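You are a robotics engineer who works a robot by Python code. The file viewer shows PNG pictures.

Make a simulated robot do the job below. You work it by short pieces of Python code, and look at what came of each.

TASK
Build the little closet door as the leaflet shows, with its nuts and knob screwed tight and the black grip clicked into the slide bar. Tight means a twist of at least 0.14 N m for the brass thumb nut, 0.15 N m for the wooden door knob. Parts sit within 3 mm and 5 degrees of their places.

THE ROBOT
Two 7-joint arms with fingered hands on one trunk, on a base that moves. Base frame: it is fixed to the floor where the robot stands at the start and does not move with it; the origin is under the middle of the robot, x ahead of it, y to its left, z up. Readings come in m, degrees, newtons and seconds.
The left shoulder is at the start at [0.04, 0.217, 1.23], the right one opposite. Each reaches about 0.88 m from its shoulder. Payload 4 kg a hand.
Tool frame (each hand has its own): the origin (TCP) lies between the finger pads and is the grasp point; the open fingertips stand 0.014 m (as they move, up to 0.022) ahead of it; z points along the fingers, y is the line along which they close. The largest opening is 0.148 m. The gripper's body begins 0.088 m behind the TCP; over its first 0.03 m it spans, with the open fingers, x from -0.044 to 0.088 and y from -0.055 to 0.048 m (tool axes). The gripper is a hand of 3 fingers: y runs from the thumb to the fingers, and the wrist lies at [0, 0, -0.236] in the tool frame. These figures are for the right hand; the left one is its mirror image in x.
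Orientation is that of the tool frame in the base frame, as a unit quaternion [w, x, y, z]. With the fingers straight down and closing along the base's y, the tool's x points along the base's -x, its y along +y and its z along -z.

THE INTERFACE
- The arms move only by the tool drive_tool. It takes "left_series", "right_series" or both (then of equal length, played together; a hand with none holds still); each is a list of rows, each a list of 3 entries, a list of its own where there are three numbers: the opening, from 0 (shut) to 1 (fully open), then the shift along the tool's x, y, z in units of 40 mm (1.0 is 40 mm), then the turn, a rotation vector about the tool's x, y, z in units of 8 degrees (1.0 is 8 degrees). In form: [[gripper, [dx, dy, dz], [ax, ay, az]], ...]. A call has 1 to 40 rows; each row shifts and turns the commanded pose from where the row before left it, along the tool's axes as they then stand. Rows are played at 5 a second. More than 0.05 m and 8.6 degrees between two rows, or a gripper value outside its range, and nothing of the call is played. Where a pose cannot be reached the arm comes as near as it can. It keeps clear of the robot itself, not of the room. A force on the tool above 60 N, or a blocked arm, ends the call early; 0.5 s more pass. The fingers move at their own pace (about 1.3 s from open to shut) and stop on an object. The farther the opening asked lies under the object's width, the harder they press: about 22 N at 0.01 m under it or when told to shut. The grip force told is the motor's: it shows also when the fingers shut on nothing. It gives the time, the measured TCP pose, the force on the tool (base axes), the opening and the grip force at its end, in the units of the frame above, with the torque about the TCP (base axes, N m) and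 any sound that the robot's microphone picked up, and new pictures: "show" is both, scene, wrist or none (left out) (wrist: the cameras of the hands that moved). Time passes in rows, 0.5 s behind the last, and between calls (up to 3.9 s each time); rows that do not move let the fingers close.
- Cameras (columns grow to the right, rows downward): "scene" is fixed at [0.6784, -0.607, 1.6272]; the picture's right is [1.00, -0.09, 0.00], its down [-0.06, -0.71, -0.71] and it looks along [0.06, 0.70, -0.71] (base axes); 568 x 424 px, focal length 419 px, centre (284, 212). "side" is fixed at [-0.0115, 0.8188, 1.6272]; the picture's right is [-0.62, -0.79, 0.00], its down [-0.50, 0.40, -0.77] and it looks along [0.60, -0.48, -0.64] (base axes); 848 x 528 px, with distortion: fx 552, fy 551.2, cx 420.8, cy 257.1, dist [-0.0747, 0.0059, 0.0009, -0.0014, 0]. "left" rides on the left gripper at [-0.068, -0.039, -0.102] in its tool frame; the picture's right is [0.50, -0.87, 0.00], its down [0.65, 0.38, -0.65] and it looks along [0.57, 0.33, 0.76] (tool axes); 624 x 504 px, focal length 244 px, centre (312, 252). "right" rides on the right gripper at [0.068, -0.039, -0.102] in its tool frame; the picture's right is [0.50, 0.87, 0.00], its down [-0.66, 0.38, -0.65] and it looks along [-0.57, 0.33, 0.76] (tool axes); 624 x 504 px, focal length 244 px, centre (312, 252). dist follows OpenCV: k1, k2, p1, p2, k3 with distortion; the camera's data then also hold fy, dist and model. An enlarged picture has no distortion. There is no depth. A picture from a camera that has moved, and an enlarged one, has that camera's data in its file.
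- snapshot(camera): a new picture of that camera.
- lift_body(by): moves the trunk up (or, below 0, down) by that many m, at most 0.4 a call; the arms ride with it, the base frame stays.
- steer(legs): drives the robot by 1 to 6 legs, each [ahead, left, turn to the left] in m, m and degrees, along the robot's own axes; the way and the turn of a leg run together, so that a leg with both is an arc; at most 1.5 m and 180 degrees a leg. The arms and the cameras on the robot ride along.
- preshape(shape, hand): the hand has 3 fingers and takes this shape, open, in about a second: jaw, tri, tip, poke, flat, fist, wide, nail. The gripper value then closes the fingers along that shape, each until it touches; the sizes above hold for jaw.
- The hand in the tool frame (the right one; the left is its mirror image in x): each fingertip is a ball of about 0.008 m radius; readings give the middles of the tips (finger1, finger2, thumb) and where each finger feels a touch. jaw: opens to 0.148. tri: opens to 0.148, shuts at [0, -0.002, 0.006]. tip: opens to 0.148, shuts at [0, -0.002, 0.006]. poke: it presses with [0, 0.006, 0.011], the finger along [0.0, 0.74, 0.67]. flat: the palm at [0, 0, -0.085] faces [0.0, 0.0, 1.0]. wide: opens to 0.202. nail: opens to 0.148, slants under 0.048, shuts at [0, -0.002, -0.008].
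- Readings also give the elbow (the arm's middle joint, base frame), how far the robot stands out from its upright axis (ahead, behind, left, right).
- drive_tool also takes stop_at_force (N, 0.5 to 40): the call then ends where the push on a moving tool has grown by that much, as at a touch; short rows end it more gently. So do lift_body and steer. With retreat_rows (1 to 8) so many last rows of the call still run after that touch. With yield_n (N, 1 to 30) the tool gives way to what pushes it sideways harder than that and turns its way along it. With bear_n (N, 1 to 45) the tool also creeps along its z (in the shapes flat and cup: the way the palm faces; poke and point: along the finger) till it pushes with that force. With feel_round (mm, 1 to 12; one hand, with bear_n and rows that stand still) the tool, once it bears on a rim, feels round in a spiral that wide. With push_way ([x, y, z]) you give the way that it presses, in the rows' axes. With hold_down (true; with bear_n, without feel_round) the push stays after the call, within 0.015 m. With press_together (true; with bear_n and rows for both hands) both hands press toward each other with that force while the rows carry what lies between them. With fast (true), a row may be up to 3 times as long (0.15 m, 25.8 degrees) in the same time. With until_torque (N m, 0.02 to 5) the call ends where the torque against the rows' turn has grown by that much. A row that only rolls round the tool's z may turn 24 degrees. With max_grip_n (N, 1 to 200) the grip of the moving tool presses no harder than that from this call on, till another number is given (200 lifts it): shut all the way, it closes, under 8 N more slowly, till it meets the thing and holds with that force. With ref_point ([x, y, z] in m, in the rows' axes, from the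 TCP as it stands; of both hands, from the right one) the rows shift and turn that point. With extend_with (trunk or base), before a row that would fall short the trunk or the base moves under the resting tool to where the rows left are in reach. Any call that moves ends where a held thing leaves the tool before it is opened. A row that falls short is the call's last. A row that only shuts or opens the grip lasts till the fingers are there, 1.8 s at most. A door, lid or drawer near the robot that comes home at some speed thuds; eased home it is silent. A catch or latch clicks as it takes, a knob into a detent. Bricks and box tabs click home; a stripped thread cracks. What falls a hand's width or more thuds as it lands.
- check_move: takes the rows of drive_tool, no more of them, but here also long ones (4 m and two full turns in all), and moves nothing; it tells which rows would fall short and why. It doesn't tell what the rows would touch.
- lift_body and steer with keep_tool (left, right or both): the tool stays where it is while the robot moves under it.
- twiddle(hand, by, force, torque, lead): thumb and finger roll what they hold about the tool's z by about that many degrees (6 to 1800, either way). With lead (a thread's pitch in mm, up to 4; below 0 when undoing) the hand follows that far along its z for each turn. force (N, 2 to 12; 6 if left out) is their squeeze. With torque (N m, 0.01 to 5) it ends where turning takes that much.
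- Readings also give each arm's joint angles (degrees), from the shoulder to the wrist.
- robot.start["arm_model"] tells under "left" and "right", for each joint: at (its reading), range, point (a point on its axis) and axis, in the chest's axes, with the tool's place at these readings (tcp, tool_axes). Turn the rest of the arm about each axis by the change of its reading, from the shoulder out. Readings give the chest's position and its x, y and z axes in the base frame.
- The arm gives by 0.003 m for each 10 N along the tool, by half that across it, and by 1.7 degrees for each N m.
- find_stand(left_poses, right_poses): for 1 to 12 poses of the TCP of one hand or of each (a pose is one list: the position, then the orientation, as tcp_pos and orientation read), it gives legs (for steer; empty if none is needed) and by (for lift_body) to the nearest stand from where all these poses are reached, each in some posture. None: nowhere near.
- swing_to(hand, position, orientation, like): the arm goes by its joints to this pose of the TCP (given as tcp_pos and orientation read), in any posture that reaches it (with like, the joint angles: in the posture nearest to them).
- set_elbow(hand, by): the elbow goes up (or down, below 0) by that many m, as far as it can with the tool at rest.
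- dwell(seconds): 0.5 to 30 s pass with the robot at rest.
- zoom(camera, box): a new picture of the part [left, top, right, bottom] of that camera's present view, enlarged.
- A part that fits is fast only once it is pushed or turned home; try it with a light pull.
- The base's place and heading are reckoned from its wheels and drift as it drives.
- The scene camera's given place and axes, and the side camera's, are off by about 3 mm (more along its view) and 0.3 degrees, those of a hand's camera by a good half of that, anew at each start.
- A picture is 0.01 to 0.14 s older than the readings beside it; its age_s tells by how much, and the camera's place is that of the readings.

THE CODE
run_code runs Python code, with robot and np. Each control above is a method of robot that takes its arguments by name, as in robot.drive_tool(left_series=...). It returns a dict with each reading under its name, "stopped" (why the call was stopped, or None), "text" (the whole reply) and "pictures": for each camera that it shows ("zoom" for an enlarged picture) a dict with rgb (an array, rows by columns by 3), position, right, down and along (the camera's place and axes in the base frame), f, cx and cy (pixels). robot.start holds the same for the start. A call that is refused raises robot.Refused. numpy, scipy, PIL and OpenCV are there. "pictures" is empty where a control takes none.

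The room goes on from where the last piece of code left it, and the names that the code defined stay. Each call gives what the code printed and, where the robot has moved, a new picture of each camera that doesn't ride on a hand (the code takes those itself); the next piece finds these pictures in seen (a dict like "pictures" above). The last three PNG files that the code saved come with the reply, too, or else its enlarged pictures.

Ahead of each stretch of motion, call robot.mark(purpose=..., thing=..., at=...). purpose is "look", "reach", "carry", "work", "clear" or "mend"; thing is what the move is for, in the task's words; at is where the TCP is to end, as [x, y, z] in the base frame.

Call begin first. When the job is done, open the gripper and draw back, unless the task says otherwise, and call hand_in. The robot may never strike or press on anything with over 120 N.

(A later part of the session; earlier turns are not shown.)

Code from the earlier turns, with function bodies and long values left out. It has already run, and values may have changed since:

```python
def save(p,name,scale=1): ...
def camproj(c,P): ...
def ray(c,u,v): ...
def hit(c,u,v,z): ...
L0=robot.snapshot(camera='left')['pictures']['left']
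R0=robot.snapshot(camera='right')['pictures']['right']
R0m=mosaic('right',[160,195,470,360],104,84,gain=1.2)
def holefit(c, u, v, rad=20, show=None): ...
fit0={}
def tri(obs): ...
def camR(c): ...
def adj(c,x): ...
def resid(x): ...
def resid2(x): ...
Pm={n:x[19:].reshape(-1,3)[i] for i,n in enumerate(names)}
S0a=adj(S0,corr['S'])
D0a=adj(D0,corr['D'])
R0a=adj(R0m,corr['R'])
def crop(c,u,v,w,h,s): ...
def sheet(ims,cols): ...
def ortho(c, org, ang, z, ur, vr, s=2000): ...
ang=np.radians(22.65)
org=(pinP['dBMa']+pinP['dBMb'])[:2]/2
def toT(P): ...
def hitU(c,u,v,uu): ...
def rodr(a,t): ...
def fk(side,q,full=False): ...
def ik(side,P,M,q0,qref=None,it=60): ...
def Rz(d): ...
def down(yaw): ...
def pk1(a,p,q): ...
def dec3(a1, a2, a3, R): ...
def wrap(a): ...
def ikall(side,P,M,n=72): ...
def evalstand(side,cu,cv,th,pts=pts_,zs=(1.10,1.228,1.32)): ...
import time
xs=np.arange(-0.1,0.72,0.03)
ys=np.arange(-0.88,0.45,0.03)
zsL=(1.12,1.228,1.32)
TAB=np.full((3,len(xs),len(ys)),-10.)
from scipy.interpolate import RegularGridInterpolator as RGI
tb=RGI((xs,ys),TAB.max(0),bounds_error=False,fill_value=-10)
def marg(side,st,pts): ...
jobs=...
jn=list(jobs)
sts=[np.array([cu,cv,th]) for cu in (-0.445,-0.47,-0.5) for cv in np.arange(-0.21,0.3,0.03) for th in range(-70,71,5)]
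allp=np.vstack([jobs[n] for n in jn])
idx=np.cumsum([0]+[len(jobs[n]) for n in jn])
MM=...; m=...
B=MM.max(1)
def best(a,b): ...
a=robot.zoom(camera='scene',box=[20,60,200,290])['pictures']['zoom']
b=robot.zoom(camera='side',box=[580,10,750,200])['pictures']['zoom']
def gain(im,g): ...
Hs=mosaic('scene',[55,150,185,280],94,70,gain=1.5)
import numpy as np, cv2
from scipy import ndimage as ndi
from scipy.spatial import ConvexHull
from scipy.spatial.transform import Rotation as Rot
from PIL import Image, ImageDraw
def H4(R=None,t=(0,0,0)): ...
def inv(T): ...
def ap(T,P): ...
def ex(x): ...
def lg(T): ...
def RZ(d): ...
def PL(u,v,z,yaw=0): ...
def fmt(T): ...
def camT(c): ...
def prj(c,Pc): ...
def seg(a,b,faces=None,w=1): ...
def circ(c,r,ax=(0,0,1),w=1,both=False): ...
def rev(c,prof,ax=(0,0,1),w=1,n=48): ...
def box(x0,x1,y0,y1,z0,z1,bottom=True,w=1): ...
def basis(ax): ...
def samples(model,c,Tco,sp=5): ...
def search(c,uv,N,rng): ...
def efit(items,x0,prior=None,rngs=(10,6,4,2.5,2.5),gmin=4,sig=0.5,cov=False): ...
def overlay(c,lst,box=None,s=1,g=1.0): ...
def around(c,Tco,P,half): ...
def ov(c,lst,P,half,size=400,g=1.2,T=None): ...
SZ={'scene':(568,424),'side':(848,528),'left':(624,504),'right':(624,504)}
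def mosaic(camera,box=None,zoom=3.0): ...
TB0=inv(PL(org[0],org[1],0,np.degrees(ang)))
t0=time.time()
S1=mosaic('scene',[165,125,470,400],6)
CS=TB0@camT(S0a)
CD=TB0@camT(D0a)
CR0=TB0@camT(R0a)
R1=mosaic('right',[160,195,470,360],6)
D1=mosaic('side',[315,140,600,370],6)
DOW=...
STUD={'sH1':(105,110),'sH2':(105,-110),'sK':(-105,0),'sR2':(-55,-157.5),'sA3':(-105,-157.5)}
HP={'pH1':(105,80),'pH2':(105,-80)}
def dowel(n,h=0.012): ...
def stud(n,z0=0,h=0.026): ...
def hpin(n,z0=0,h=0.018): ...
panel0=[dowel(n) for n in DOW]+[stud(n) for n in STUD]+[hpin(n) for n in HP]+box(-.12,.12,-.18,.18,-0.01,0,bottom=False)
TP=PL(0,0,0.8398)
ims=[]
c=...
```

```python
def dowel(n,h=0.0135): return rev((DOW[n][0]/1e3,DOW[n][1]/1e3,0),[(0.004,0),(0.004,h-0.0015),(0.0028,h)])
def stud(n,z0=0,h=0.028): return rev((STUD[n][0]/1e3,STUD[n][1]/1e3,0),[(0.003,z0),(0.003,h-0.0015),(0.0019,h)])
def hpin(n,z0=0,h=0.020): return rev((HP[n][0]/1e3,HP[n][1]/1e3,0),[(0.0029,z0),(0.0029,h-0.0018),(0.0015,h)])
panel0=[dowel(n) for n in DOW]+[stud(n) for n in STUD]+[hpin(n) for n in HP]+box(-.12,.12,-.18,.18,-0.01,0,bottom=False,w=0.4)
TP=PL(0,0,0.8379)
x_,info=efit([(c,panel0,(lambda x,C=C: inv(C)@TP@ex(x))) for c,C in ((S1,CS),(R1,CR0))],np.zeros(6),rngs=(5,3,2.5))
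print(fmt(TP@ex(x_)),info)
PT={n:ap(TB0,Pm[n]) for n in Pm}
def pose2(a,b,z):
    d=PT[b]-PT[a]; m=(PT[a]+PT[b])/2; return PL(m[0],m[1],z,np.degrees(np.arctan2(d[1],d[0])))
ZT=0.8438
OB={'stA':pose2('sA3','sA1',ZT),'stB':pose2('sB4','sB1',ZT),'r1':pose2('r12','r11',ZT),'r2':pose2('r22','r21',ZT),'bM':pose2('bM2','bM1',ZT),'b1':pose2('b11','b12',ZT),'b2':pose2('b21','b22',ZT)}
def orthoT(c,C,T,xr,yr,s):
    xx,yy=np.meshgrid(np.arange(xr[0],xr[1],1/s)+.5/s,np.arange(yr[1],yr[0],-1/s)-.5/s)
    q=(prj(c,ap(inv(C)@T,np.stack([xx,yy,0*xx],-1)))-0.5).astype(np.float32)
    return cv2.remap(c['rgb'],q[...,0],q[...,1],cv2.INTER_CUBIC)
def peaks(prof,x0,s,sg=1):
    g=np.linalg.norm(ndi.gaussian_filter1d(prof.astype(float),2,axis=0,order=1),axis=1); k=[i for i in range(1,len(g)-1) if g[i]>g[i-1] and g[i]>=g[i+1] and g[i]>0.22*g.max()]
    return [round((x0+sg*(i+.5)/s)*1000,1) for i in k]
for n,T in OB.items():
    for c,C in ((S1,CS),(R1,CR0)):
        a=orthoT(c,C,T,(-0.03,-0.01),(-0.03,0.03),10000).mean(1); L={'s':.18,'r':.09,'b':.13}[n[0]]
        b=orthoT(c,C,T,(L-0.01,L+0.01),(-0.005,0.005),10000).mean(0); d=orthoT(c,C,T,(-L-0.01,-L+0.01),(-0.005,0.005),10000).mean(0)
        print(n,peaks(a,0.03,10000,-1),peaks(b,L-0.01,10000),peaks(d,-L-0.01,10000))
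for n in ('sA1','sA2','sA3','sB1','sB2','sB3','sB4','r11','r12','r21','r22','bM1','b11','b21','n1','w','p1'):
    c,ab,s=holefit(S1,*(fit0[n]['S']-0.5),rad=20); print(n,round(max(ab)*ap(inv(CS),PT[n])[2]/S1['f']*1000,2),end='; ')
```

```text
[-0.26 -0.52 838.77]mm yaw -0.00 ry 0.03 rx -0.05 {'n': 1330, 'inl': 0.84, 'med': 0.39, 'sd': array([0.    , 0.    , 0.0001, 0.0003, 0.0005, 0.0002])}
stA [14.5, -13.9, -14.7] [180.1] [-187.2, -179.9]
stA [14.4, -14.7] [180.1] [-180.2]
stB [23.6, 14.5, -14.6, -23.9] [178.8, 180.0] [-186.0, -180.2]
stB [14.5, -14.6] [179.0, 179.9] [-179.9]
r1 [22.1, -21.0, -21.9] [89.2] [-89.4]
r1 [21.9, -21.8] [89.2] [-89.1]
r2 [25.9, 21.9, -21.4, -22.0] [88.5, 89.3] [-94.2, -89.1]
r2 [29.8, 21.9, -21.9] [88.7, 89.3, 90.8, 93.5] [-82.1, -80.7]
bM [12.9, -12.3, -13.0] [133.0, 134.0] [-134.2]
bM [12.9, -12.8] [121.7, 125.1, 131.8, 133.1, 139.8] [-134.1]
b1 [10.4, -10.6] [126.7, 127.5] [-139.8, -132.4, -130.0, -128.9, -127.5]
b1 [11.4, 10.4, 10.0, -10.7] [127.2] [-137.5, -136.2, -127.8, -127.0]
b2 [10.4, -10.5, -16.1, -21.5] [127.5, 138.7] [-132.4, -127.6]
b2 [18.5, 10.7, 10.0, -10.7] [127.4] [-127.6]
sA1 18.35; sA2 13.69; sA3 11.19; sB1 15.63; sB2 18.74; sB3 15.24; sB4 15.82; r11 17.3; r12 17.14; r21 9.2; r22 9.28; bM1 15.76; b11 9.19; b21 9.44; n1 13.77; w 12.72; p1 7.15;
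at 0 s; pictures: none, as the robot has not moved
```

```python
def SC(sx=0,sy=0,sz=0): return np.diag([1+sx,1+sy,1+sz,1])
for nm,mod,h in (('dowel',[dowel(n) for n in DOW],13.5),('stud',[stud(n) for n in STUD],28),('hpin',[hpin(n) for n in HP],20)):
    x_,info=efit([(c,mod,(lambda x,C=C: inv(C)@TP@ex(np.r_[x[:3],0,0,0])@SC(sz=x[3]))) for c,C in ((S1,CS),(R1,CR0),(D1,CD))],np.zeros(4),rngs=(4,3,2.5))
    print(nm,(x_[:3]+TP[:3,3])*1000,h*(1+x_[3]),info['med'])
mod=box(-.12,.12,-.18,.18,-0.01,0,bottom=False)
x_,info=efit([(c,mod,(lambda x,C=C: inv(C)@TP@ex(np.r_[x[:3],0,0,0])@SC(x[3],x[4]))) for c,C in ((S1,CS),(R1,CR0),(D1,CD))],np.zeros(5),rngs=(4,3,2.5)); print('panel',(x_[:3]+TP[:3,3])*1000,240*(1+x_[3]),360*(1+x_[4]),info['med'])
DIM={'stA':(360,29.2),'stB':(360,29.2),'r1':(178.5,43.8),'r2':(178.5,43.8),'bM':(268,25.8),'b1':(255,21.2),'b2':(255,21.2)}
HOL={'stA':[(-157.5,9.3),(0,7.2),(157.5,9.3)],'stB':[(-110,7.2),(-80,7.2),(80,7.2),(110,7.2)],'r1':[(-55,9.3),(55,9.3)],'r2':[(-55,9.3),(55,9.3)],'bM':[(-110,9.3),(110,9.3)],'b1':[(-90,9.3),(90,9.3)],'b2':[(-90,9.3),(90,9.3)]}
TH=0.014
def board(n,holes=True,edges=True):
    L,W=np.array(DIM[n])/2e3
    return (box(-L,L,-W,W,-TH,0) if edges else [])+([circ((x/1e3,0,0),d/2e3,w=2) for x,d in HOL[n]] if holes else [])
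for n in OB:
    x_,info=efit([(c,board(n,holes=False),(lambda x,C=C: inv(C)@OB[n]@SC(*x))) for c,C in ((S1,CS),(R1,CR0),(D1,CD))],np.zeros(3),rngs=(5,3,2.5))
    ds=[]
    for hx,d in HOL[n]:
        y_,i2=efit([(S1,[circ((0,0,0),d/2e3)],lambda x: inv(CS)@OB[n]@PL(hx/1e3+x[0],x[1],0)@SC(x[2],x[2]))],np.zeros(3),rngs=(4,3,2)); ds.append((round(d*(1+y_[2]),2),np.round(y_[:2]*1000,2).tolist()))
    print(n,(1+x_)*[*DIM[n],14],info['med'],ds)
```

```text
dowel [ -0.308   -0.4935 839.1803] 12.870863762849103 0.19
stud [ -0.2933  -0.5426 839.4836] 27.603150679063308 0.25
hpin [ -0.3386  -0.6348 839.1039] 19.45104049388287 0.28
panel [ -0.116   -0.6478 838.2666] 240.0717139240069 360.23205136622533 0.35
stA [360.1893  29.1922  13.7683] 0.12 [(np.float64(8.7), [0.02, -0.04]), (np.float64(6.54), [0.12, -0.06]), (np.float64(8.43), [0.14, -0.02])]
stB [360.1085  29.1296  13.629 ] 0.09 [(np.float64(6.89), [-0.04, -0.05]), (np.float64(6.92), [0.01, 0.01]), (np.float64(6.76), [0.04, -0.04]), (np.float64(6.75), [0.04, -0.0])]
r1 [178.7356  43.9679  13.8144] 0.16 [(np.float64(8.74), [-0.02, 0.03]), (np.float64(8.75), [-0.07, 0.13])]
r2 [178.7188  43.9268  13.7573] 0.3 [(np.float64(9.1), [-0.09, 0.08]), (np.float64(9.15), [-0.03, -0.04])]
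bM [268.0843  25.9873  13.5802] 0.15 [(np.float64(8.92), [0.0, 0.01]), (np.float64(8.73), [0.04, -0.01])]
b1 [255.1178  21.2203  13.5035] 0.33 [(np.float64(8.98), [-0.02, 0.04]), (np.float64(8.84), [-0.04, -0.01])]
b2 [254.8824  21.1701  13.5019] 0.24 [(np.float64(9.01), [0.1, 0.03]), (np.float64(8.87), [0.02, 0.03])]
at 0 s; pictures: none, as the robot has not moved
```

```python
def dowel(n,h=0.0134): return rev((DOW[n][0]/1e3,DOW[n][1]/1e3,0),[(0.004,0),(0.004,h-0.0015),(0.0028,h)])
def stud(n,z0=0,h=0.0283): return rev((STUD[n][0]/1e3,STUD[n][1]/1e3,0),[(0.003,z0),(0.003,h-0.0015),(0.0019,h)])
TP=PL(-0.0003,-0.00055,0.8387); TH=0.0138; ZM=0.8300
HOL={k_:[(a,8.8 if b>8 else 6.8) for a,b in v_] for k_,v_ in HOL.items()}
DIM={'stA':(360,29.2),'stB':(360,29.2),'r1':(178.7,44),'r2':(178.7,44),'bM':(268,26),'b1':(255,21.2),'b2':(255,21.2)}
panel0=[dowel(n) for n in DOW]+[stud(n) for n in STUD]+[hpin(n) for n in HP]+box(-.12,.12,-.18,.18,-0.01,0,bottom=False,w=0.3)
def DN(u,v,z,yaw): return H4(down(yaw),(u,v,z))
def postures(side,st,T,zc=1.228):
    Tc=inv(PL(st[0],st[1],zc,st[2])@PL(0.0068,0,0))@T
    return [s for s in ikall(side,Tc[:3,3],Tc[:3,:3],48) if s[0][5]>0 and s[0][2]<-20 and s[2][2]>-0.15]
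def show(side,st,n,T,zs=(1.16,1.228,1.31)):
    o=[]
    for zc in zs:
        ss=postures(side,st,T,zc)
        if ss:
            s=max(ss,key=lambda s:min(s[1][:6])-0.0*abs(s[2][2])); o.append('%2d %s'%(min(s[1][:6]),np.round(s[0]).astype(int).tolist()))
        else: o.append('x')
    print(n,' | '.join(o))
stA_=(-0.46,-0.03,32)
for n,p in dict(stA=(0.157,-0.098,180),stAt=(-0.112,0.035,180),stB=(0.287,-0.28,180),stBt=(0.098,-0.045,180),r1=(0.227,0.04,180),r1t=(0,0.1575,90),r2=(-0.097,-0.346,180),r2t=(0,-0.1575,90),b1=(0,-0.227,90),b1t=(-0.05,0,170),b2=(0.128,-0.39,90),bM=(0.233,-0.22,180),h1=(0.17,0.12,180),h2=(0.29,-0.015,180),h1t=(0.13,0.095,0),h2t=(0.13,-0.095,0),n4=(0.289,-0.44,180)).items():
    show('right',stA_,n,DN(p[0],p[1],0.846,p[2]))
```

```text
stA 44 [88, 60, -102, 95, -119, 91, 41] | 42 [78, 57, -99, 91, -121, 84, 43] | 41 [66, 53, -96, 82, -123, 75, 43]
stAt  8 [79, 36, -95, 135, -139, 107, 98] | 13 [70, 36, -99, 130, -147, 102, 97] | 20 [79, 27, -126, 121, -143, 73, 117]
stB 46 [85, 61, -100, 51, -110, 92, -7] | 41 [78, 57, -105, 43, -99, 81, -7] | 14 [59, 44, -61, 17, -127, 84, -23]
stBt 38 [90, 55, -106, 106, -120, 90, 57] | 39 [81, 53, -105, 102, -124, 83, 60] | 36 [69, 49, -103, 93, -127, 75, 60]
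r1 47 [85, 34, -98, 59, -117, 95, 29] | 46 [78, 31, -96, 53, -117, 88, 29] | 35 [73, 24, -109, 38, -100, 74, 26]
r1t 41 [90, 23, -105, 97, -118, 89, 170] | 40 [83, 22, -107, 93, -122, 84, 171] | 37 [73, 19, -107, 84, -127, 78, 170]
r2  0 [105, 123, -118, 143, -141, 107, 20] |  6 [102, 119, -133, 137, -145, 88, 31] | 11 [25, 95, -91, 127, -153, 46, 78]
r2t 10 [50, 75, -63, 133, -138, 107, 143] | 15 [43, 73, -67, 128, -143, 97, 147] | 23 [66, 67, -109, 119, -141, 71, 164]
b1  2 [-42, 145, -22, 133, -126, 11, -158] | 15 [-2, 78, -22, 128, -143, 95, 136] | 24 [52, 78, -97, 119, -140, 68, 154]
b1t 13 [77, 47, -91, 131, -138, 107, 92] | 18 [68, 46, -94, 126, -145, 100, 93] | 22 [79, 38, -124, 117, -139, 69, 113]
b2 49 [20, 97, -44, 94, -107, 78, 99] | 18 [-48, 119, -21, 90, -49, 30, 91] | 59 [45, 83, -85, 81, -104, 59, 104]
bM 45 [82, 66, -93, 75, -119, 95, 12] | 45 [70, 63, -88, 70, -118, 86, 14] | 52 [65, 57, -95, 60, -109, 72, 14]
h1 47 [86, 26, -100, 64, -116, 94, 42] | 46 [79, 24, -99, 59, -117, 88, 42] | 41 [70, 19, -96, 46, -118, 81, 38]
h2 34 [88, 30, -111, 36, -100, 91, 9] | 20 [73, 25, -75, 23, -132, 95, 1] | x
h1t 45 [88, 33, -102, 81, -117, 92, -127] | 44 [80, 31, -102, 76, -119, 86, -126] | 42 [71, 27, -100, 66, -121, 79, -128]
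h2t 42 [89, 61, -104, 102, -120, 91, -134] | 41 [79, 59, -102, 97, -123, 83, -131] | 39 [67, 54, -98, 89, -125, 74, -130]
n4 x | x | x
at 0 s; pictures: none, as the robot has not moved
```

```python
TB=TB0.copy(); ST=robot.start
def toB(P): return [round(float(a),4) for a in ap(inv(TB),P)]
def mark(purpose,thing,P): robot.mark(purpose=purpose,thing=thing,at=toB(P))
def standT():
    x_,y_,h=ST['robot x, y, heading']; T=TB@PL(x_,y_,0,h); return np.array([T[0,3],T[1,3],np.degrees(np.arctan2(T[1,0],T[0,0]))])
def leg(goal):
    s=standT(); dth=wrap(goal[2]-s[2]); d=RZ(-s[2]-dth/2)[:2,:2]@(np.array(goal[:2])-s[:2])/np.sinc(dth/360)
    return [round(float(d[0]),4),round(float(d[1]),4),round(float(dth),2)]
print(standT(),leg(stA_))
mark('reach','stile with three holes',(0.157,-0.098,0.846))
ST=robot.steer(legs=[leg(stA_)]); print(ST['text']); print(standT())
```

```text
[ -0.6608   0.0843 -22.55  ] [0.1981, -0.1355, 54.55]
time: 3.0
left_tcp_pos: [0.2439, 0.5735, 1.0721]
left_orientation: [0.0, -0.456, 0.89, -0.001]
left_ft_force: [-1.1, -0.7, -0.2]
left_torque: [-0.03, 0.0, 0.0]
left_finger_gap: 0.1478
left_grasp_force: 0.1
left_shape: jaw
left_fingertips: [[-0.0704, 0.0413, 0.0062], [0.0704, 0.0408, 0.0066], [0.0, -0.0825, 0.0055]]
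left_joint angles: [94.1, 54.9, -81.0, 96.8, -131.5, 127.3, -92.8]
left_elbow: [-0.0157, 0.4808, 1.2518]
right_tcp_pos: [0.5619, 0.272, 1.1039]
right_orientation: [0.0, -0.456, 0.89, -0.001]
right_ft_force: [-0.6, 0.1, -0.3]
right_torque: [-0.02, -0.04, 0.02]
right_finger_gap: 0.1477
right_grasp_force: 0.1
right_shape: jaw
right_fingertips: [[0.0708, 0.0405, 0.0063], [-0.0714, 0.041, 0.0056], [0.0009, -0.0819, 0.0055]]
right_joint angles: [100.5, 28.4, -82.8, 108.9, -119.3, 121.9, 130.1]
right_elbow: [0.7356, 0.0577, 1.2939]
trunk travel left (down, up): [-0.4, 0.106]
robot x, y, heading: [0.2279, -0.0301, 54.1]
stands out: [0.594, 0.276, 0.572, 0.426]
chest position: [0.2292, -0.025, 1.2286]
chest axes: [[0.5833, 0.8123, -0.0041], [-0.8123, 0.5833, -0.0014], [0.0013, 0.0042, 1.0]]
[-0.4626 -0.0342 31.45  ]
at 3 s; pictures: scene, side
```

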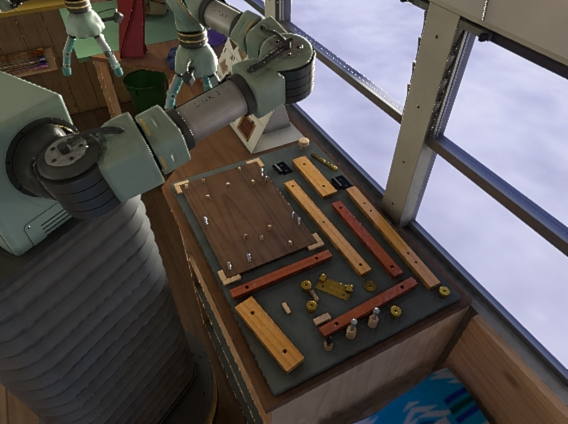

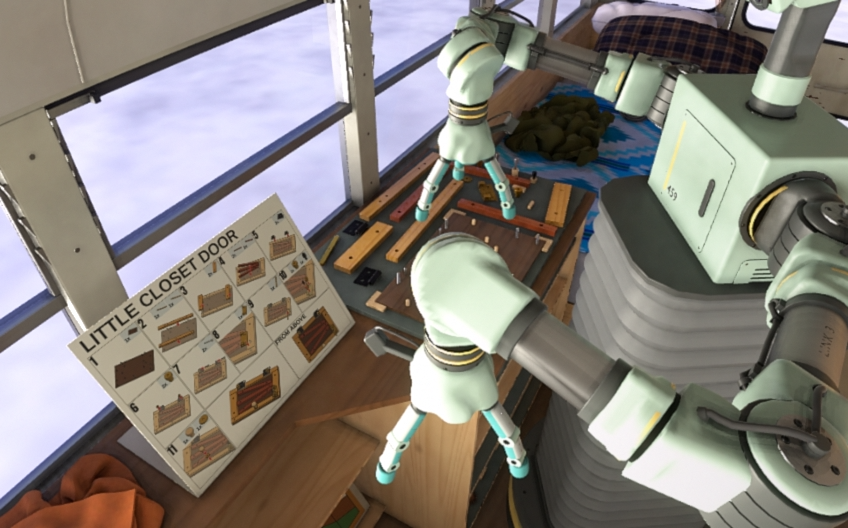

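```python
from scipy.spatial.transform import Slerp
def quatR(q): return Rot.from_quat([q[1],q[2],q[3],q[0]]).as_matrix()
def toolB(h,st=None):
    st=st or ST; return H4(quatR(st[h+'_orientation']),st[h+'_tcp_pos'])
def toolT(h): return TB@toolB(h)
MNT={'right':inv(toolB('right',robot.start))@camT(R0),'left':inv(toolB('left',robot.start))@camT(L0)}
def plan(T0,wps,tau=0.6,v=0.17,w=38):
    # wps: list of pose or (pose, speed); returns poses at 0.2 s
    Ts=[T0]; ts=[0]
    for p in wps:
        T,vv=(p if isinstance(p,tuple) else (p,v)); d=lg(inv(Ts[-1])@T)
        ts.append(ts[-1]+max(np.linalg.norm(d[:3])/vv,np.degrees(np.linalg.norm(d[3:]))/w,0.02)); Ts.append(T)
    n=int(np.ceil((ts[-1]+tau)/0.2-1e-6)); ts=np.array(ts)*(n*0.2-tau)/ts[-1]
    sl=Slerp(ts,Rot.from_matrix([T[:3,:3] for T in Ts])); Ps=np.array([T[:3,3] for T in Ts]); out=[]
    for i in range(1,n+1):
        tt=np.clip(i*0.2-(np.arange(21)+.5)/21*tau,0,ts[-1])
        out.append(H4(sl(tt).mean().as_matrix(),[np.interp(tt,ts,Ps[:,j]).mean() for j in range(3)]))
    out[-1]=Ts[-1]; return out
GR={'left':1.0,'right':1.0}
def torows(T0,poses,g):
    rows=[]; g=np.broadcast_to(g,len(poses))
    for T,gg in zip(poses,g):
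        d=lg(inv(T0)@T); rows.append([float(gg),(d[:3]/0.04).tolist(),(np.degrees(d[3:])/8).tolist()]); T0=T
    return rows
def ramp(g0,g1,n,a=0.0,b=0.6): return np.interp(np.arange(1,n+1)/n,[a,b],[g0,g1])
def brief(h,r=None):
    r=r or ST; T=TB@toolB(h,r)
    print(h,'t=%.1f'%r['time'],'stop:',r['stopped'],'| TCP',np.round(T[:3,3]*1000,1),'yaw %.1f'%np.degrees(np.arctan2(T[1,1],T[0,1])),'zdir',np.round(T[:3,2],3),'| F',np.round(TB[:3,:3]@r[h+'_ft_force'],1),'M',np.round(TB[:3,:3]@r[h+'_torque'],2),'| gap',r[h+'_finger_gap'],'gf',r[h+'_grasp_force'],'| q',np.round(r[h+'_joint angles']).astype(int).tolist())
    skip=('time','left_','right_','trunk travel','robot x','stands out','chest ')
    ex_=[l for l in r['text'].split('\n') if l and (not l.startswith(skip) or (l.startswith(h) and l.split(':')[0][len(h)+1:] not in ('tcp_pos','orientation','ft_force','torque','finger_gap','grasp_force','shape','fingertips','joint angles','elbow')))]
    if ex_: print('   ',' || '.join(ex_))
def drive(h,rows,**kw):
    global ST
    ST=robot.drive_tool(**{h+'_series':rows},**kw); GR[h]=rows[-1][0]; brief(h); return ST
def check(h,rows):
    r=robot.check_move(**{h+'_series':rows}); print('check:',r['text'][:600]); return r
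def gop(r): return float(np.clip(2*(r-0.008)/0.148,0,1))
R2=mosaic('right',None,3); save(R2,'a.png',0.6)
T0=toolT('right'); print(fmt(T0))
Tg=DN(0.1565,-0.098,0.846,182)
ps=plan(T0,[DN(0.1565,-0.098,0.905,182)]); rows=torows(T0,ps,ramp(1,gop(0.044),len(ps))); print(len(rows)); r=check('right',rows); print(r.keys())
```

```text
[-38.00 115.93 1103.90]mm yaw -148.39 ry -0.05 rx -179.90
14
check: every row is in reach
right fingertips at the last pose, as now bent (base frame): [[0.817, 0.067, 0.899], [0.757, 0.196, 0.899], [0.899, 0.183, 0.899]]
dict_keys(['stopped', 'text', 'every row is in reach', 'right fingertips at the last pose, as now bent (base frame)', 'pictures'])
at 3 s; pictures: scene, side, a.png
```

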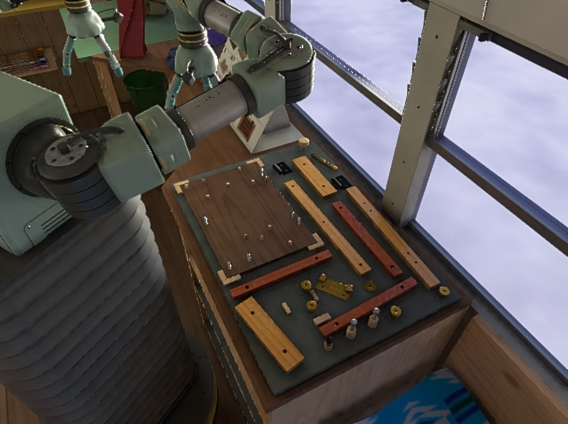

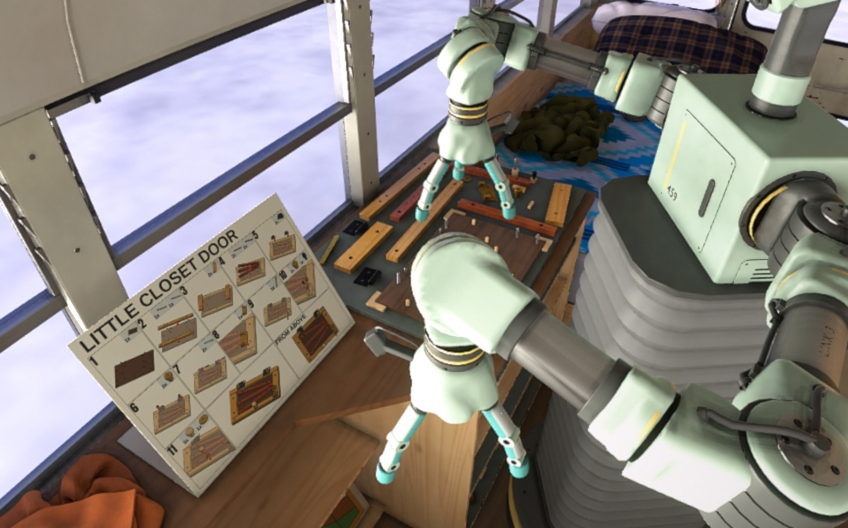

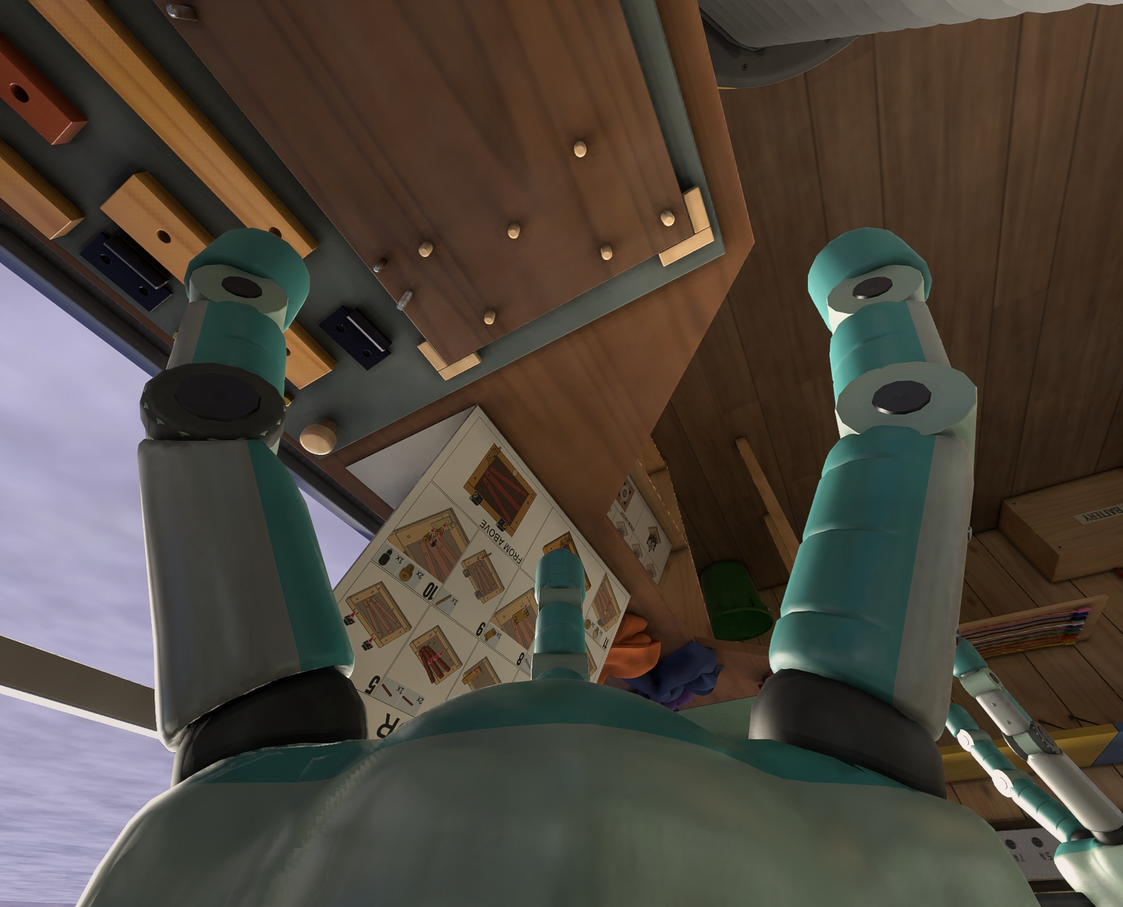

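```python
def handmask(c,h,st=None):
    st=st or ST; m=np.zeros(c['rgb'].shape[:2],np.uint8); Tc=inv(MNT[h])
    def blob(Ps,rs):
        pts=[]
        for P,r in zip(Ps,rs):
            d=np.random.RandomState(0).randn(150,3); d/=np.linalg.norm(d,axis=1)[:,None]; Q=ap(Tc,P+d*r); Q=Q[Q[:,2]>0.012]; pts.append(prj(c,Q))
        cv2.fillConvexPoly(m,cv2.convexHull(np.clip(np.vstack(pts),-9000,9000).astype(np.int32)),1)
    for t in np.array(st[h+'_fingertips']):
        r=np.hypot(*t[:2]); e=np.r_[t[:2]/r,0]; z=np.array([0,0,1.])
        J=[t-0.003*z,e*(r+0.001)+(t[2]-0.024)*z,e*(0.55*r+0.024)-0.048*z,e*0.034-0.088*z]; rs=[0.0115,0.012,0.0125,0.012]
        for i in range(3): blob(J[i:i+2],rs[i:i+2])
    k_=c['f']/244.1; m[int(c['cy']+125*k_):]=1 if c['cy']+125*k_<m.shape[0] else 0
    c['mask']=m>0; return c
def shrink(c,k):
    d={q:c[q] for q in ('position','right','down','along')}; h,w=c['rgb'].shape[:2]; h,w=h//k,w//k
    d['rgb']=cv2.resize(c['rgb'][:h*k,:w*k],(w,h),interpolation=cv2.INTER_AREA); d['f']=c['f']/k; d['cx']=c['cx']/k; d['cy']=c['cy']/k
    if 'mask' in c: d['mask']=c['mask'][:h*k:k,:w*k:k]
    return d
HE={'right':inv(camT(R0m))@camT(R0a),'left':np.eye(4)}   # given camera <- true camera
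MODELS={n:board(n) for n in OB}; OB['panel']=TP; MODELS['panel']=panel0
def locate(c,h,names,coarse=True,sp=0.004,sr=0.6):
    C0=TB@camT(c)@HE[h]
    pri=lambda x: np.r_[x[:3]/sp,x[3:]/np.radians(sr)]
    x=np.zeros(6)
    for cc,rn in ([(shrink(c,3),(12,8,5,3))] if coarse else [])+[(c,(6,4,2.5,2.5))]:
        x,info=efit([(cc,MODELS[n],(lambda x,n=n: inv(C0@ex(x))@OB[n])) for n in names],x,pri,rn)
    C=C0@ex(x); c['C']=C
    print('locate: cam shift',np.round((C[:3,3]-C0[:3,3])*1000,2),'rot',np.round(np.degrees(C0[:3,:3]@x[3:]),2),'n',info['n'],'inl',info['inl'],'med',info['med'],'sd',np.round(info['sd'][:3]*1000,2),np.round(np.degrees(info['sd'][3:]),3))
    return C
def view(c,names,extra=[],s=0.6,box=None,g=1.2,C=None):
    C=c['C'] if C is None else C
    return overlay(c,[(MODELS[n],inv(C)@OB[n]) for n in names]+[(m,inv(C)@T) for m,T in extra],box,s,g)
handmask(R2,'right'); C=locate(R2,'right',['panel','stA','bM','r1','stB'],sp=0.01,sr=1)
im=view(R2,['panel','stA','bM','r1','stB']); cs,_=cv2.findContours(cv2.resize(R2['mask'].astype(np.uint8),im.shape[1::-1]),cv2.RETR_LIST,cv2.CHAIN_APPROX_NONE); cv2.drawContours(im,cs,-1,(255,0,0),1)
Image.fromarray(im).save('a.png')
TBn=C@inv(camT(R2)@HE['right']); print(fmt(TB),fmt(TBn))
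```

```text
locate: cam shift [ 0.95 -1.13 -1.29] rot [ 0.11 -0.01 -0.17] n 494 inl 0.94 med 0.17 sd [0.28 0.36 0.25] [0.056 0.036 0.024]
[-661.31 81.30 0.00]mm yaw -22.65 ry 0.00 rx 0.00 [-660.02 84.19 -1.34]mm yaw -22.82 ry 0.03 rx 0.10
at 3 s; pictures: a.png
```

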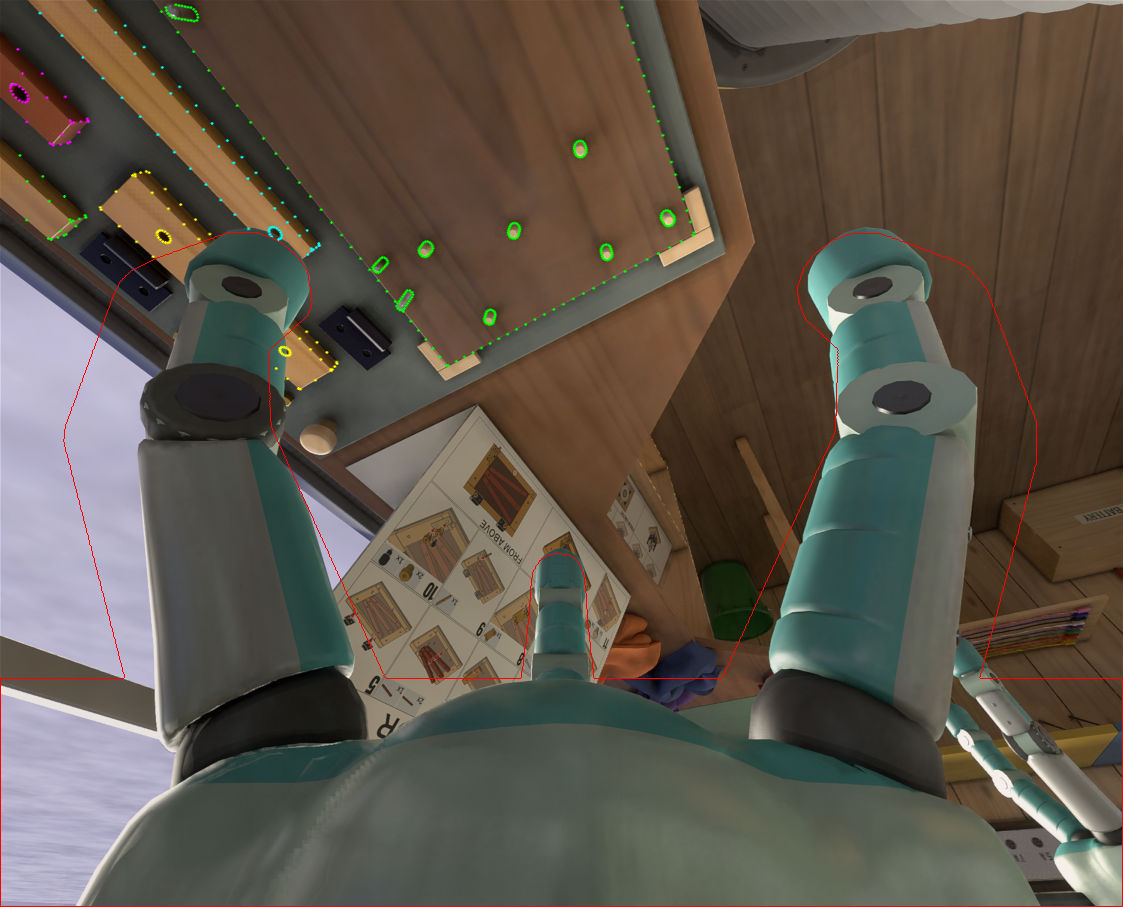

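```python
CAL=[('right',0,camT(R0m),CR0),('right',1,camT(R2),R2['C'])]
mark('reach','stile with three holes',(0.1565,-0.098,0.846))
T0=toolT('right'); ps=plan(T0,[DN(0.1565,-0.098,0.895,182)]); 
drive('right',torows(T0,ps,ramp(1,gop(0.044),len(ps)))); print(ST['right_fingertips'],ST['chest position'],ST['robot x, y, heading'])
def look(h,names,zoom=3,box=None,**k):
    c=mosaic(h,box,zoom); handmask(c,h)
    if names: locate(c,h,names,**k); CAL.append((h,STAND,camT(c),c['C']))
    return c
STAND=1
c=look('right',['panel','stA','bM','r1','stB'])
Image.fromarray(view(c,['panel','stA','bM','r1','stB'])).save('a.png')
```

```text
right t=7.0 stop: None | TCP [156.3 -98.3 895.4] yaw -178.4 zdir [-0.004 -0.001 -1.   ] | F [-0.1  0.6 -0.8] M [-0.01 -0.01  0.04] | gap 0.0714 gf 0.1 | q [85, 59, -100, 94, -120, 90, 39]
    right joints allow a turn about the tool's z of: [140.0, -210.0]
[[0.0384, 0.022, 0.0064], [-0.0382, 0.0225, 0.0051], [0.0002, -0.0437, 0.0052]] [0.2299, -0.025, 1.229] [0.2279, -0.0302, 54.1]
locate: cam shift [ 1.69 -1.36 -1.11] rot [ 0.03  0.03 -0.17] n 936 inl 0.8 med 0.35 sd [0.06 0.07 0.03] [0.021 0.014 0.01 ]
at 7 s; pictures: scene, side, a.png
```

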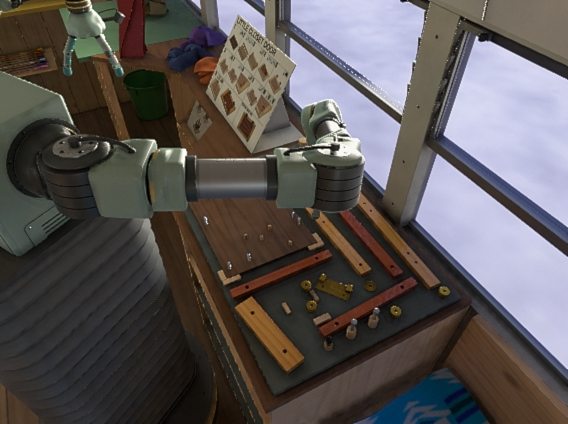

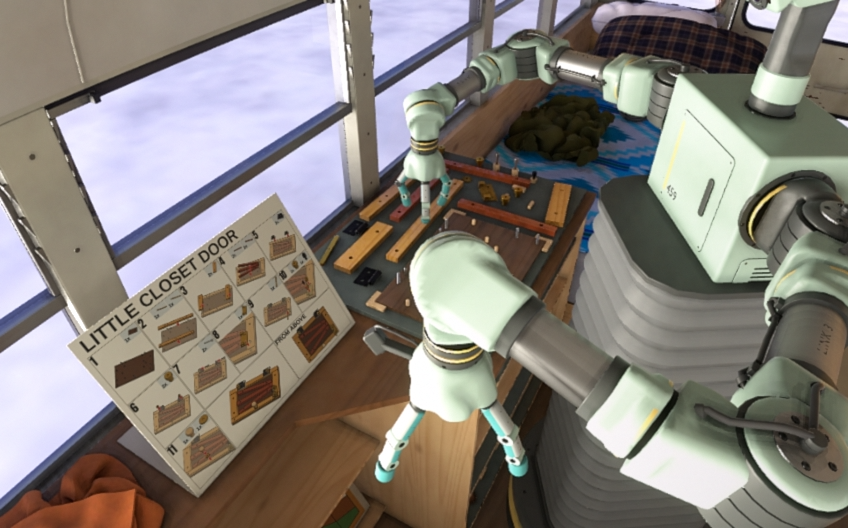

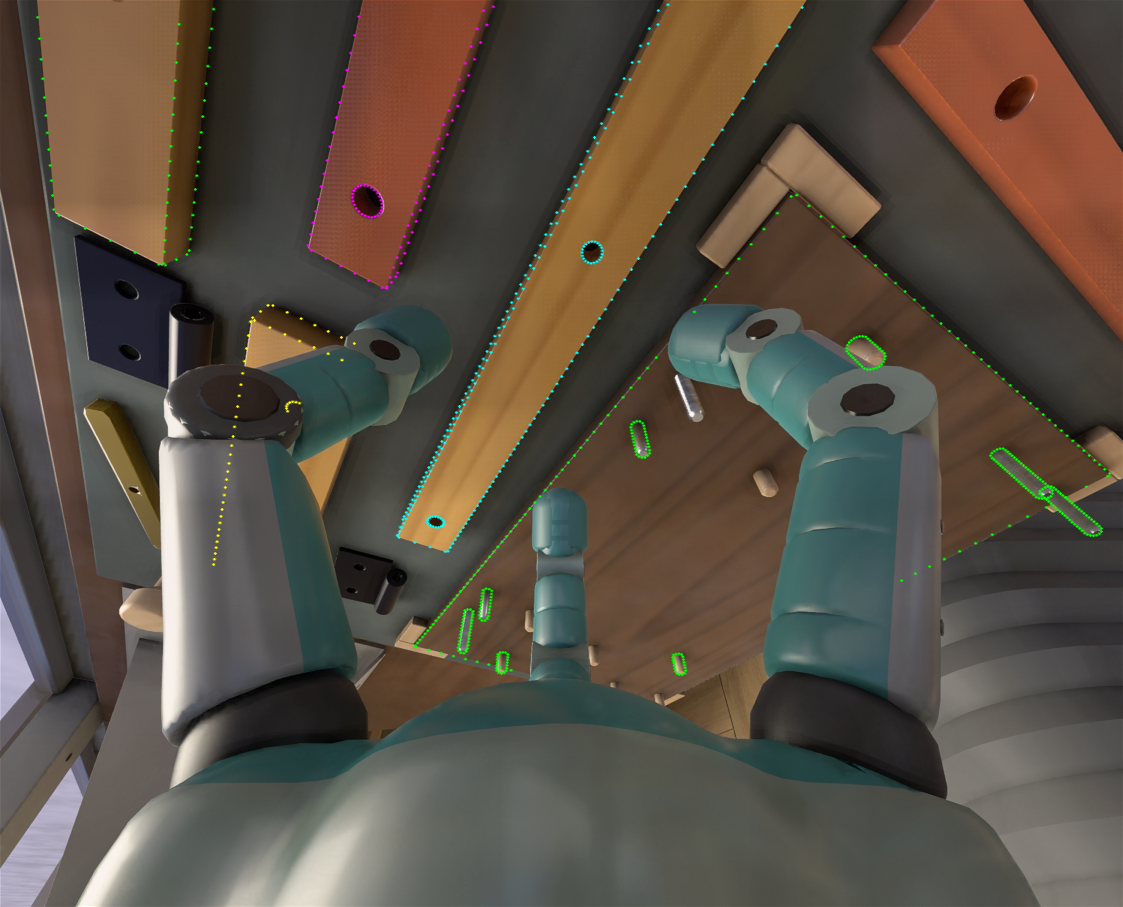

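```python
def toolray(h,c,u,v):
    T=MNT[h]@HE[h]; return T[:3,3],T[:3,:3]@np.array([(u-c['cx'])/c['f'],(v-c['cy'])/c['f'],1])
for uv in [(243,287),(216,400),(385,349),(240,402)]:
    o,d=toolray('right',c,uv[0]/.6,uv[1]/.6); print(np.round((o+d*(0.010-o[0])/d[0])*1000,1))
def setTB(c,h):
    global TB
    Tn=c['C']@inv(camT(c)@HE[h]); P=ap(inv(Tn),(c['C']@inv(MNT[h]@HE[h]))[:3,3])
    yaw=np.degrees(np.arctan2(Tn[1,0],Tn[0,0])); TB=H4(RZ(yaw),ap(Tn,P)-RZ(yaw)@P); print('TB',fmt(TB))
def toolV(c,h): return c['C']@inv(MNT[h]@HE[h])
setTB(c,'right'); print(fmt(toolV(c,'right')),'|',fmt(toolT('right')))
print(fmt(OB['stA']))
```

```text
[ 10.  -77.1 -14.2]
[ 10.  -65.3 -45.8]
[ 10.  -48.7 -13.4]
[ 10.  -62.6 -44.4]
TB [-658.93 82.55 -1.06]mm yaw -22.82 ry 0.00 rx 0.00
[158.61 -97.28 894.95]mm yaw -88.48 ry 0.01 rx 179.80 | [158.12 -99.50 894.34]mm yaw -88.58 ry -0.03 rx 179.75
[165.56 -133.26 843.80]mm yaw 91.89 ry 0.00 rx 0.00
at 7 s; pictures: none, as the robot has not moved
```

```python
print(fmt(MNT['right'])); print(fmt(inv(toolB('right'))@camT(c))); print(fmt(MNT['left']))
for i in range(3):
    r=robot.snapshot(camera='right'); print(r['text'],r['pictures']['right']['position'],r['pictures']['right']['along'])
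print(ST['right_tcp_pos'],c['position'])
```

```text
[69.53 -38.94 -102.08]mm yaw 60.08 ry 0.15 rx -40.97
[67.27 -39.47 -102.74]mm yaw 59.98 ry 0.08 rx -40.93
[-66.69 -40.41 -103.35]mm yaw -60.07 ry 0.01 rx -40.80
taken [0.8877 0.1042 0.998 ] [-0.5353  0.3801 -0.7543]
taken [0.8877 0.1042 0.998 ] [-0.5353  0.3801 -0.7543]
taken [0.8877 0.1042 0.998 ] [-0.5353  0.3801 -0.7543]
[0.8237, 0.1491, 0.8954] [0.8877 0.1042 0.998 ]
at 7 s; pictures: none, as the robot has not moved
```

```python
MNT={'right':H4(Rot.from_euler('ZYX',[60,0,-40.9],degrees=True).as_matrix(),(0.0677,-0.0391,-0.1022)),'left':H4(Rot.from_euler('ZYX',[-60,0,-40.9],degrees=True).as_matrix(),(-0.0677,-0.0391,-0.1022))}
def toolC(h): return camT(robot.snapshot(camera=h)['pictures'][h])@inv(MNT[h])
def toolT(h): return TB@toolC(h)
def handmask(c,h,st=None):
    st=st or ST; m=np.zeros(c['rgb'].shape[:2],np.uint8); Tc=inv(MNT[h]@HE[h]); d=np.random.RandomState(0).randn(200,3); d/=np.linalg.norm(d,axis=1)[:,None]
    for t in np.array(st[h+'_fingertips']):
        r=np.hypot(*t[:2]); e=np.r_[t[:2]/r,0]; z=np.array([0,0,1.])
        J=[t-0.004*z,e*(0.74*r+0.0163)+(t[2]-0.0195)*z,e*(0.0655-0.12*max(0,0.066-r))-0.045*z,e*0.036-0.088*z]; rs=[0.012,0.0125,0.0135,0.0125]
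        for i in range(3):
            Q=np.vstack([ap(Tc,J[j]+d*rs[j]) for j in (i,i+1)]); Q=Q[Q[:,2]>0.012]
            cv2.fillConvexPoly(m,cv2.convexHull(np.clip(prj(c,Q),-9000,9000).astype(np.int32)),1)
    y=int(c['cy']+127*c['f']/244.1)
    if y<m.shape[0]: m[max(y,0):]=1
    c['mask']=m>0; return c
setTB(c,'right'); T0=toolT('right'); print(fmt(T0),fmt(toolV(c,'right')))
def graspboard(n,along,flip,z=0.8462):
    # tool x along the board; flip=+1: tool y = board y
    W=DIM[n][1]/1e3; r=(W+0.016)/1.5
    R=np.diag([-1.,1,-1]) if flip>0 else np.diag([1.,-1,-1])
    return OB[n]@H4(R,(along,flip*r/4,z-OB[n][2,3]))
Tg=graspboard('stA',0.035,1); print(fmt(Tg),Tg[:3,1])
mark('reach','stile with three holes',Tg[:3,3])
drive('right',torows(T0,plan(T0,[(Tg,0.07)]),GR['right']))
c=look('right',['panel','stA','bM','r1','stB'],coarse=False); print(fmt(toolV(c,'right')))
Image.fromarray(view(c,['panel','stA','bM','r1','stB'])).save('a.png')
```

```text
TB [-658.93 82.55 -1.06]mm yaw -22.82 ry 0.00 rx 0.00
[158.30 -99.09 894.93]mm yaw -88.56 ry -0.04 rx 179.66 [158.30 -99.09 894.93]mm yaw -88.56 ry -0.01 rx 179.64
[156.88 -98.53 846.20]mm yaw -88.11 ry 0.00 rx 180.00 [-0.9995 -0.033   0.    ]
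right t=8.8 stop: None | TCP [158.2 -99.1 846. ] yaw -177.8 zdir [-0.002 -0.001 -1.   ] | F [-0.3 -0.2  1.2] M [-0.05  0.05  0.  ] | gap 0.0715 gf 0.0 | q [79, 57, -100, 91, -121, 84, 41]
    right_touch: [[0.0399, 0.0214, 0.0142], [-0.0389, 0.0218, 0.0149], -] || right joints allow a turn about the tool's z of: [140.0, -220.0]
locate: cam shift [0.48 0.05 0.42] rot [0.06 0.16 0.07] n 693 inl 0.75 med 0.45 sd [0.05 0.05 0.03] [0.018 0.016 0.013]
[156.71 -98.62 846.66]mm yaw -87.65 ry -0.04 rx 179.93
at 9 s; pictures: scene, side, a.png
```

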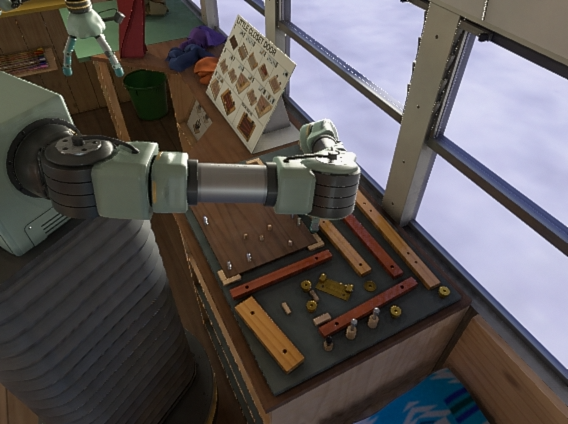

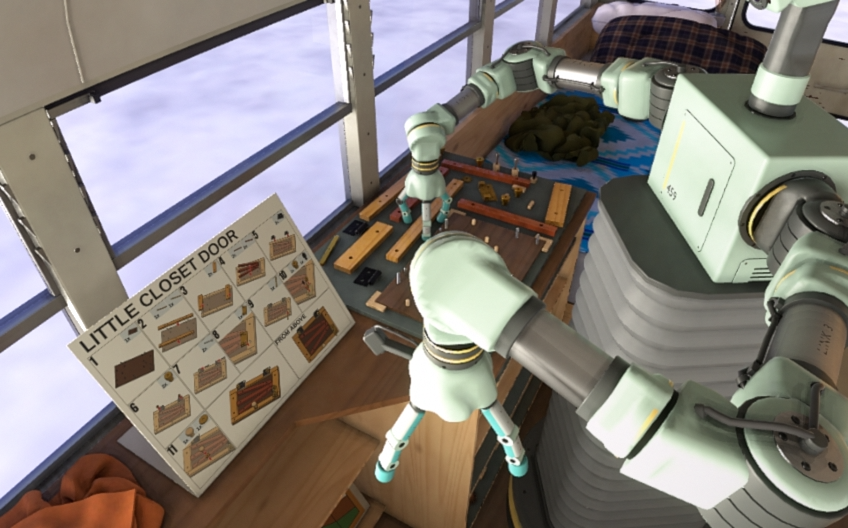

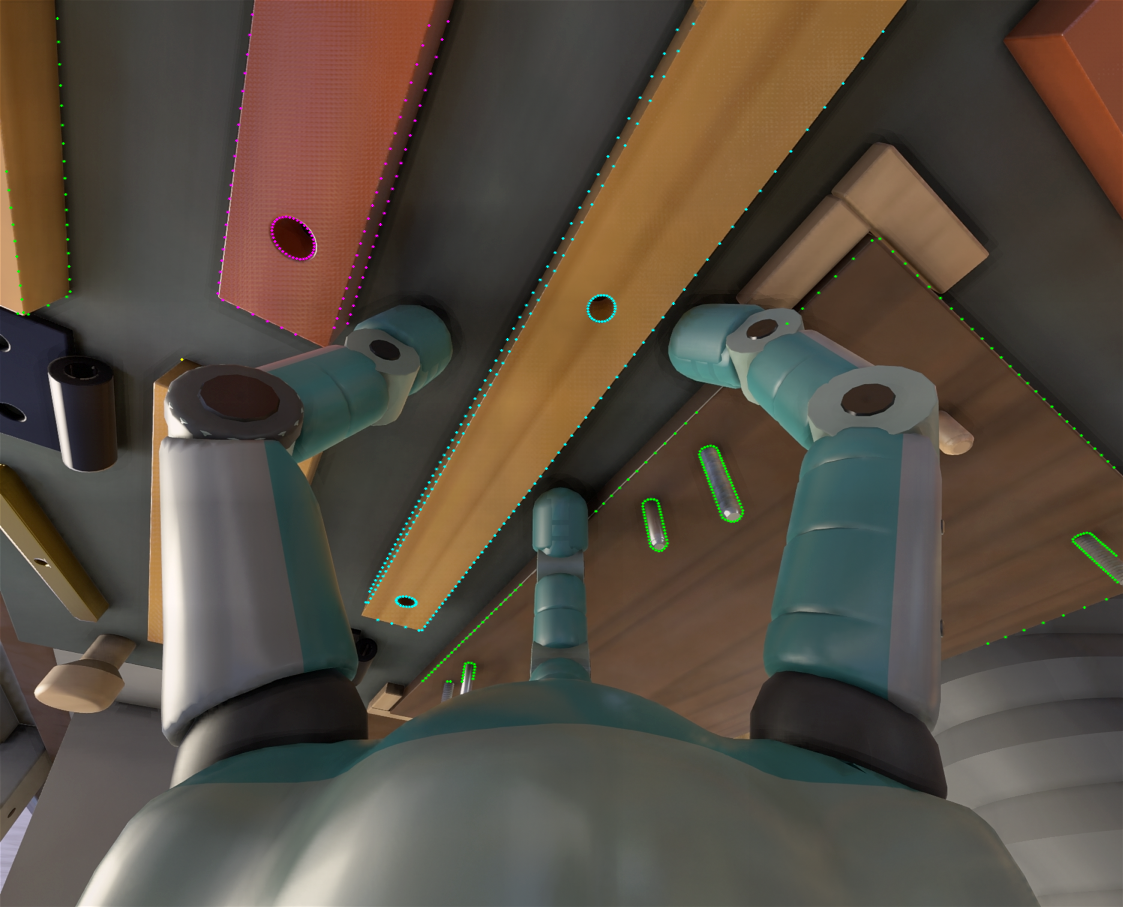

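```python
C=c['C']
ims=[ov(c,[(MODELS['bM'],inv(C)@OB['bM'])],(0.125,0.01,-0.005),0.02,500,1.6),ov(c,[(MODELS['stB'],inv(C)@OB['stB'])],(0.172,0.013,-0.005),0.02,500,1.6),ov(c,[(MODELS['stA'],inv(C)@OB['stA'])],(0.165,0,-0.005),0.025,500,1.6)]
Image.fromarray(sheet(ims,3)).save('a.png')
```

```text
at 9 s; pictures: a.png
```

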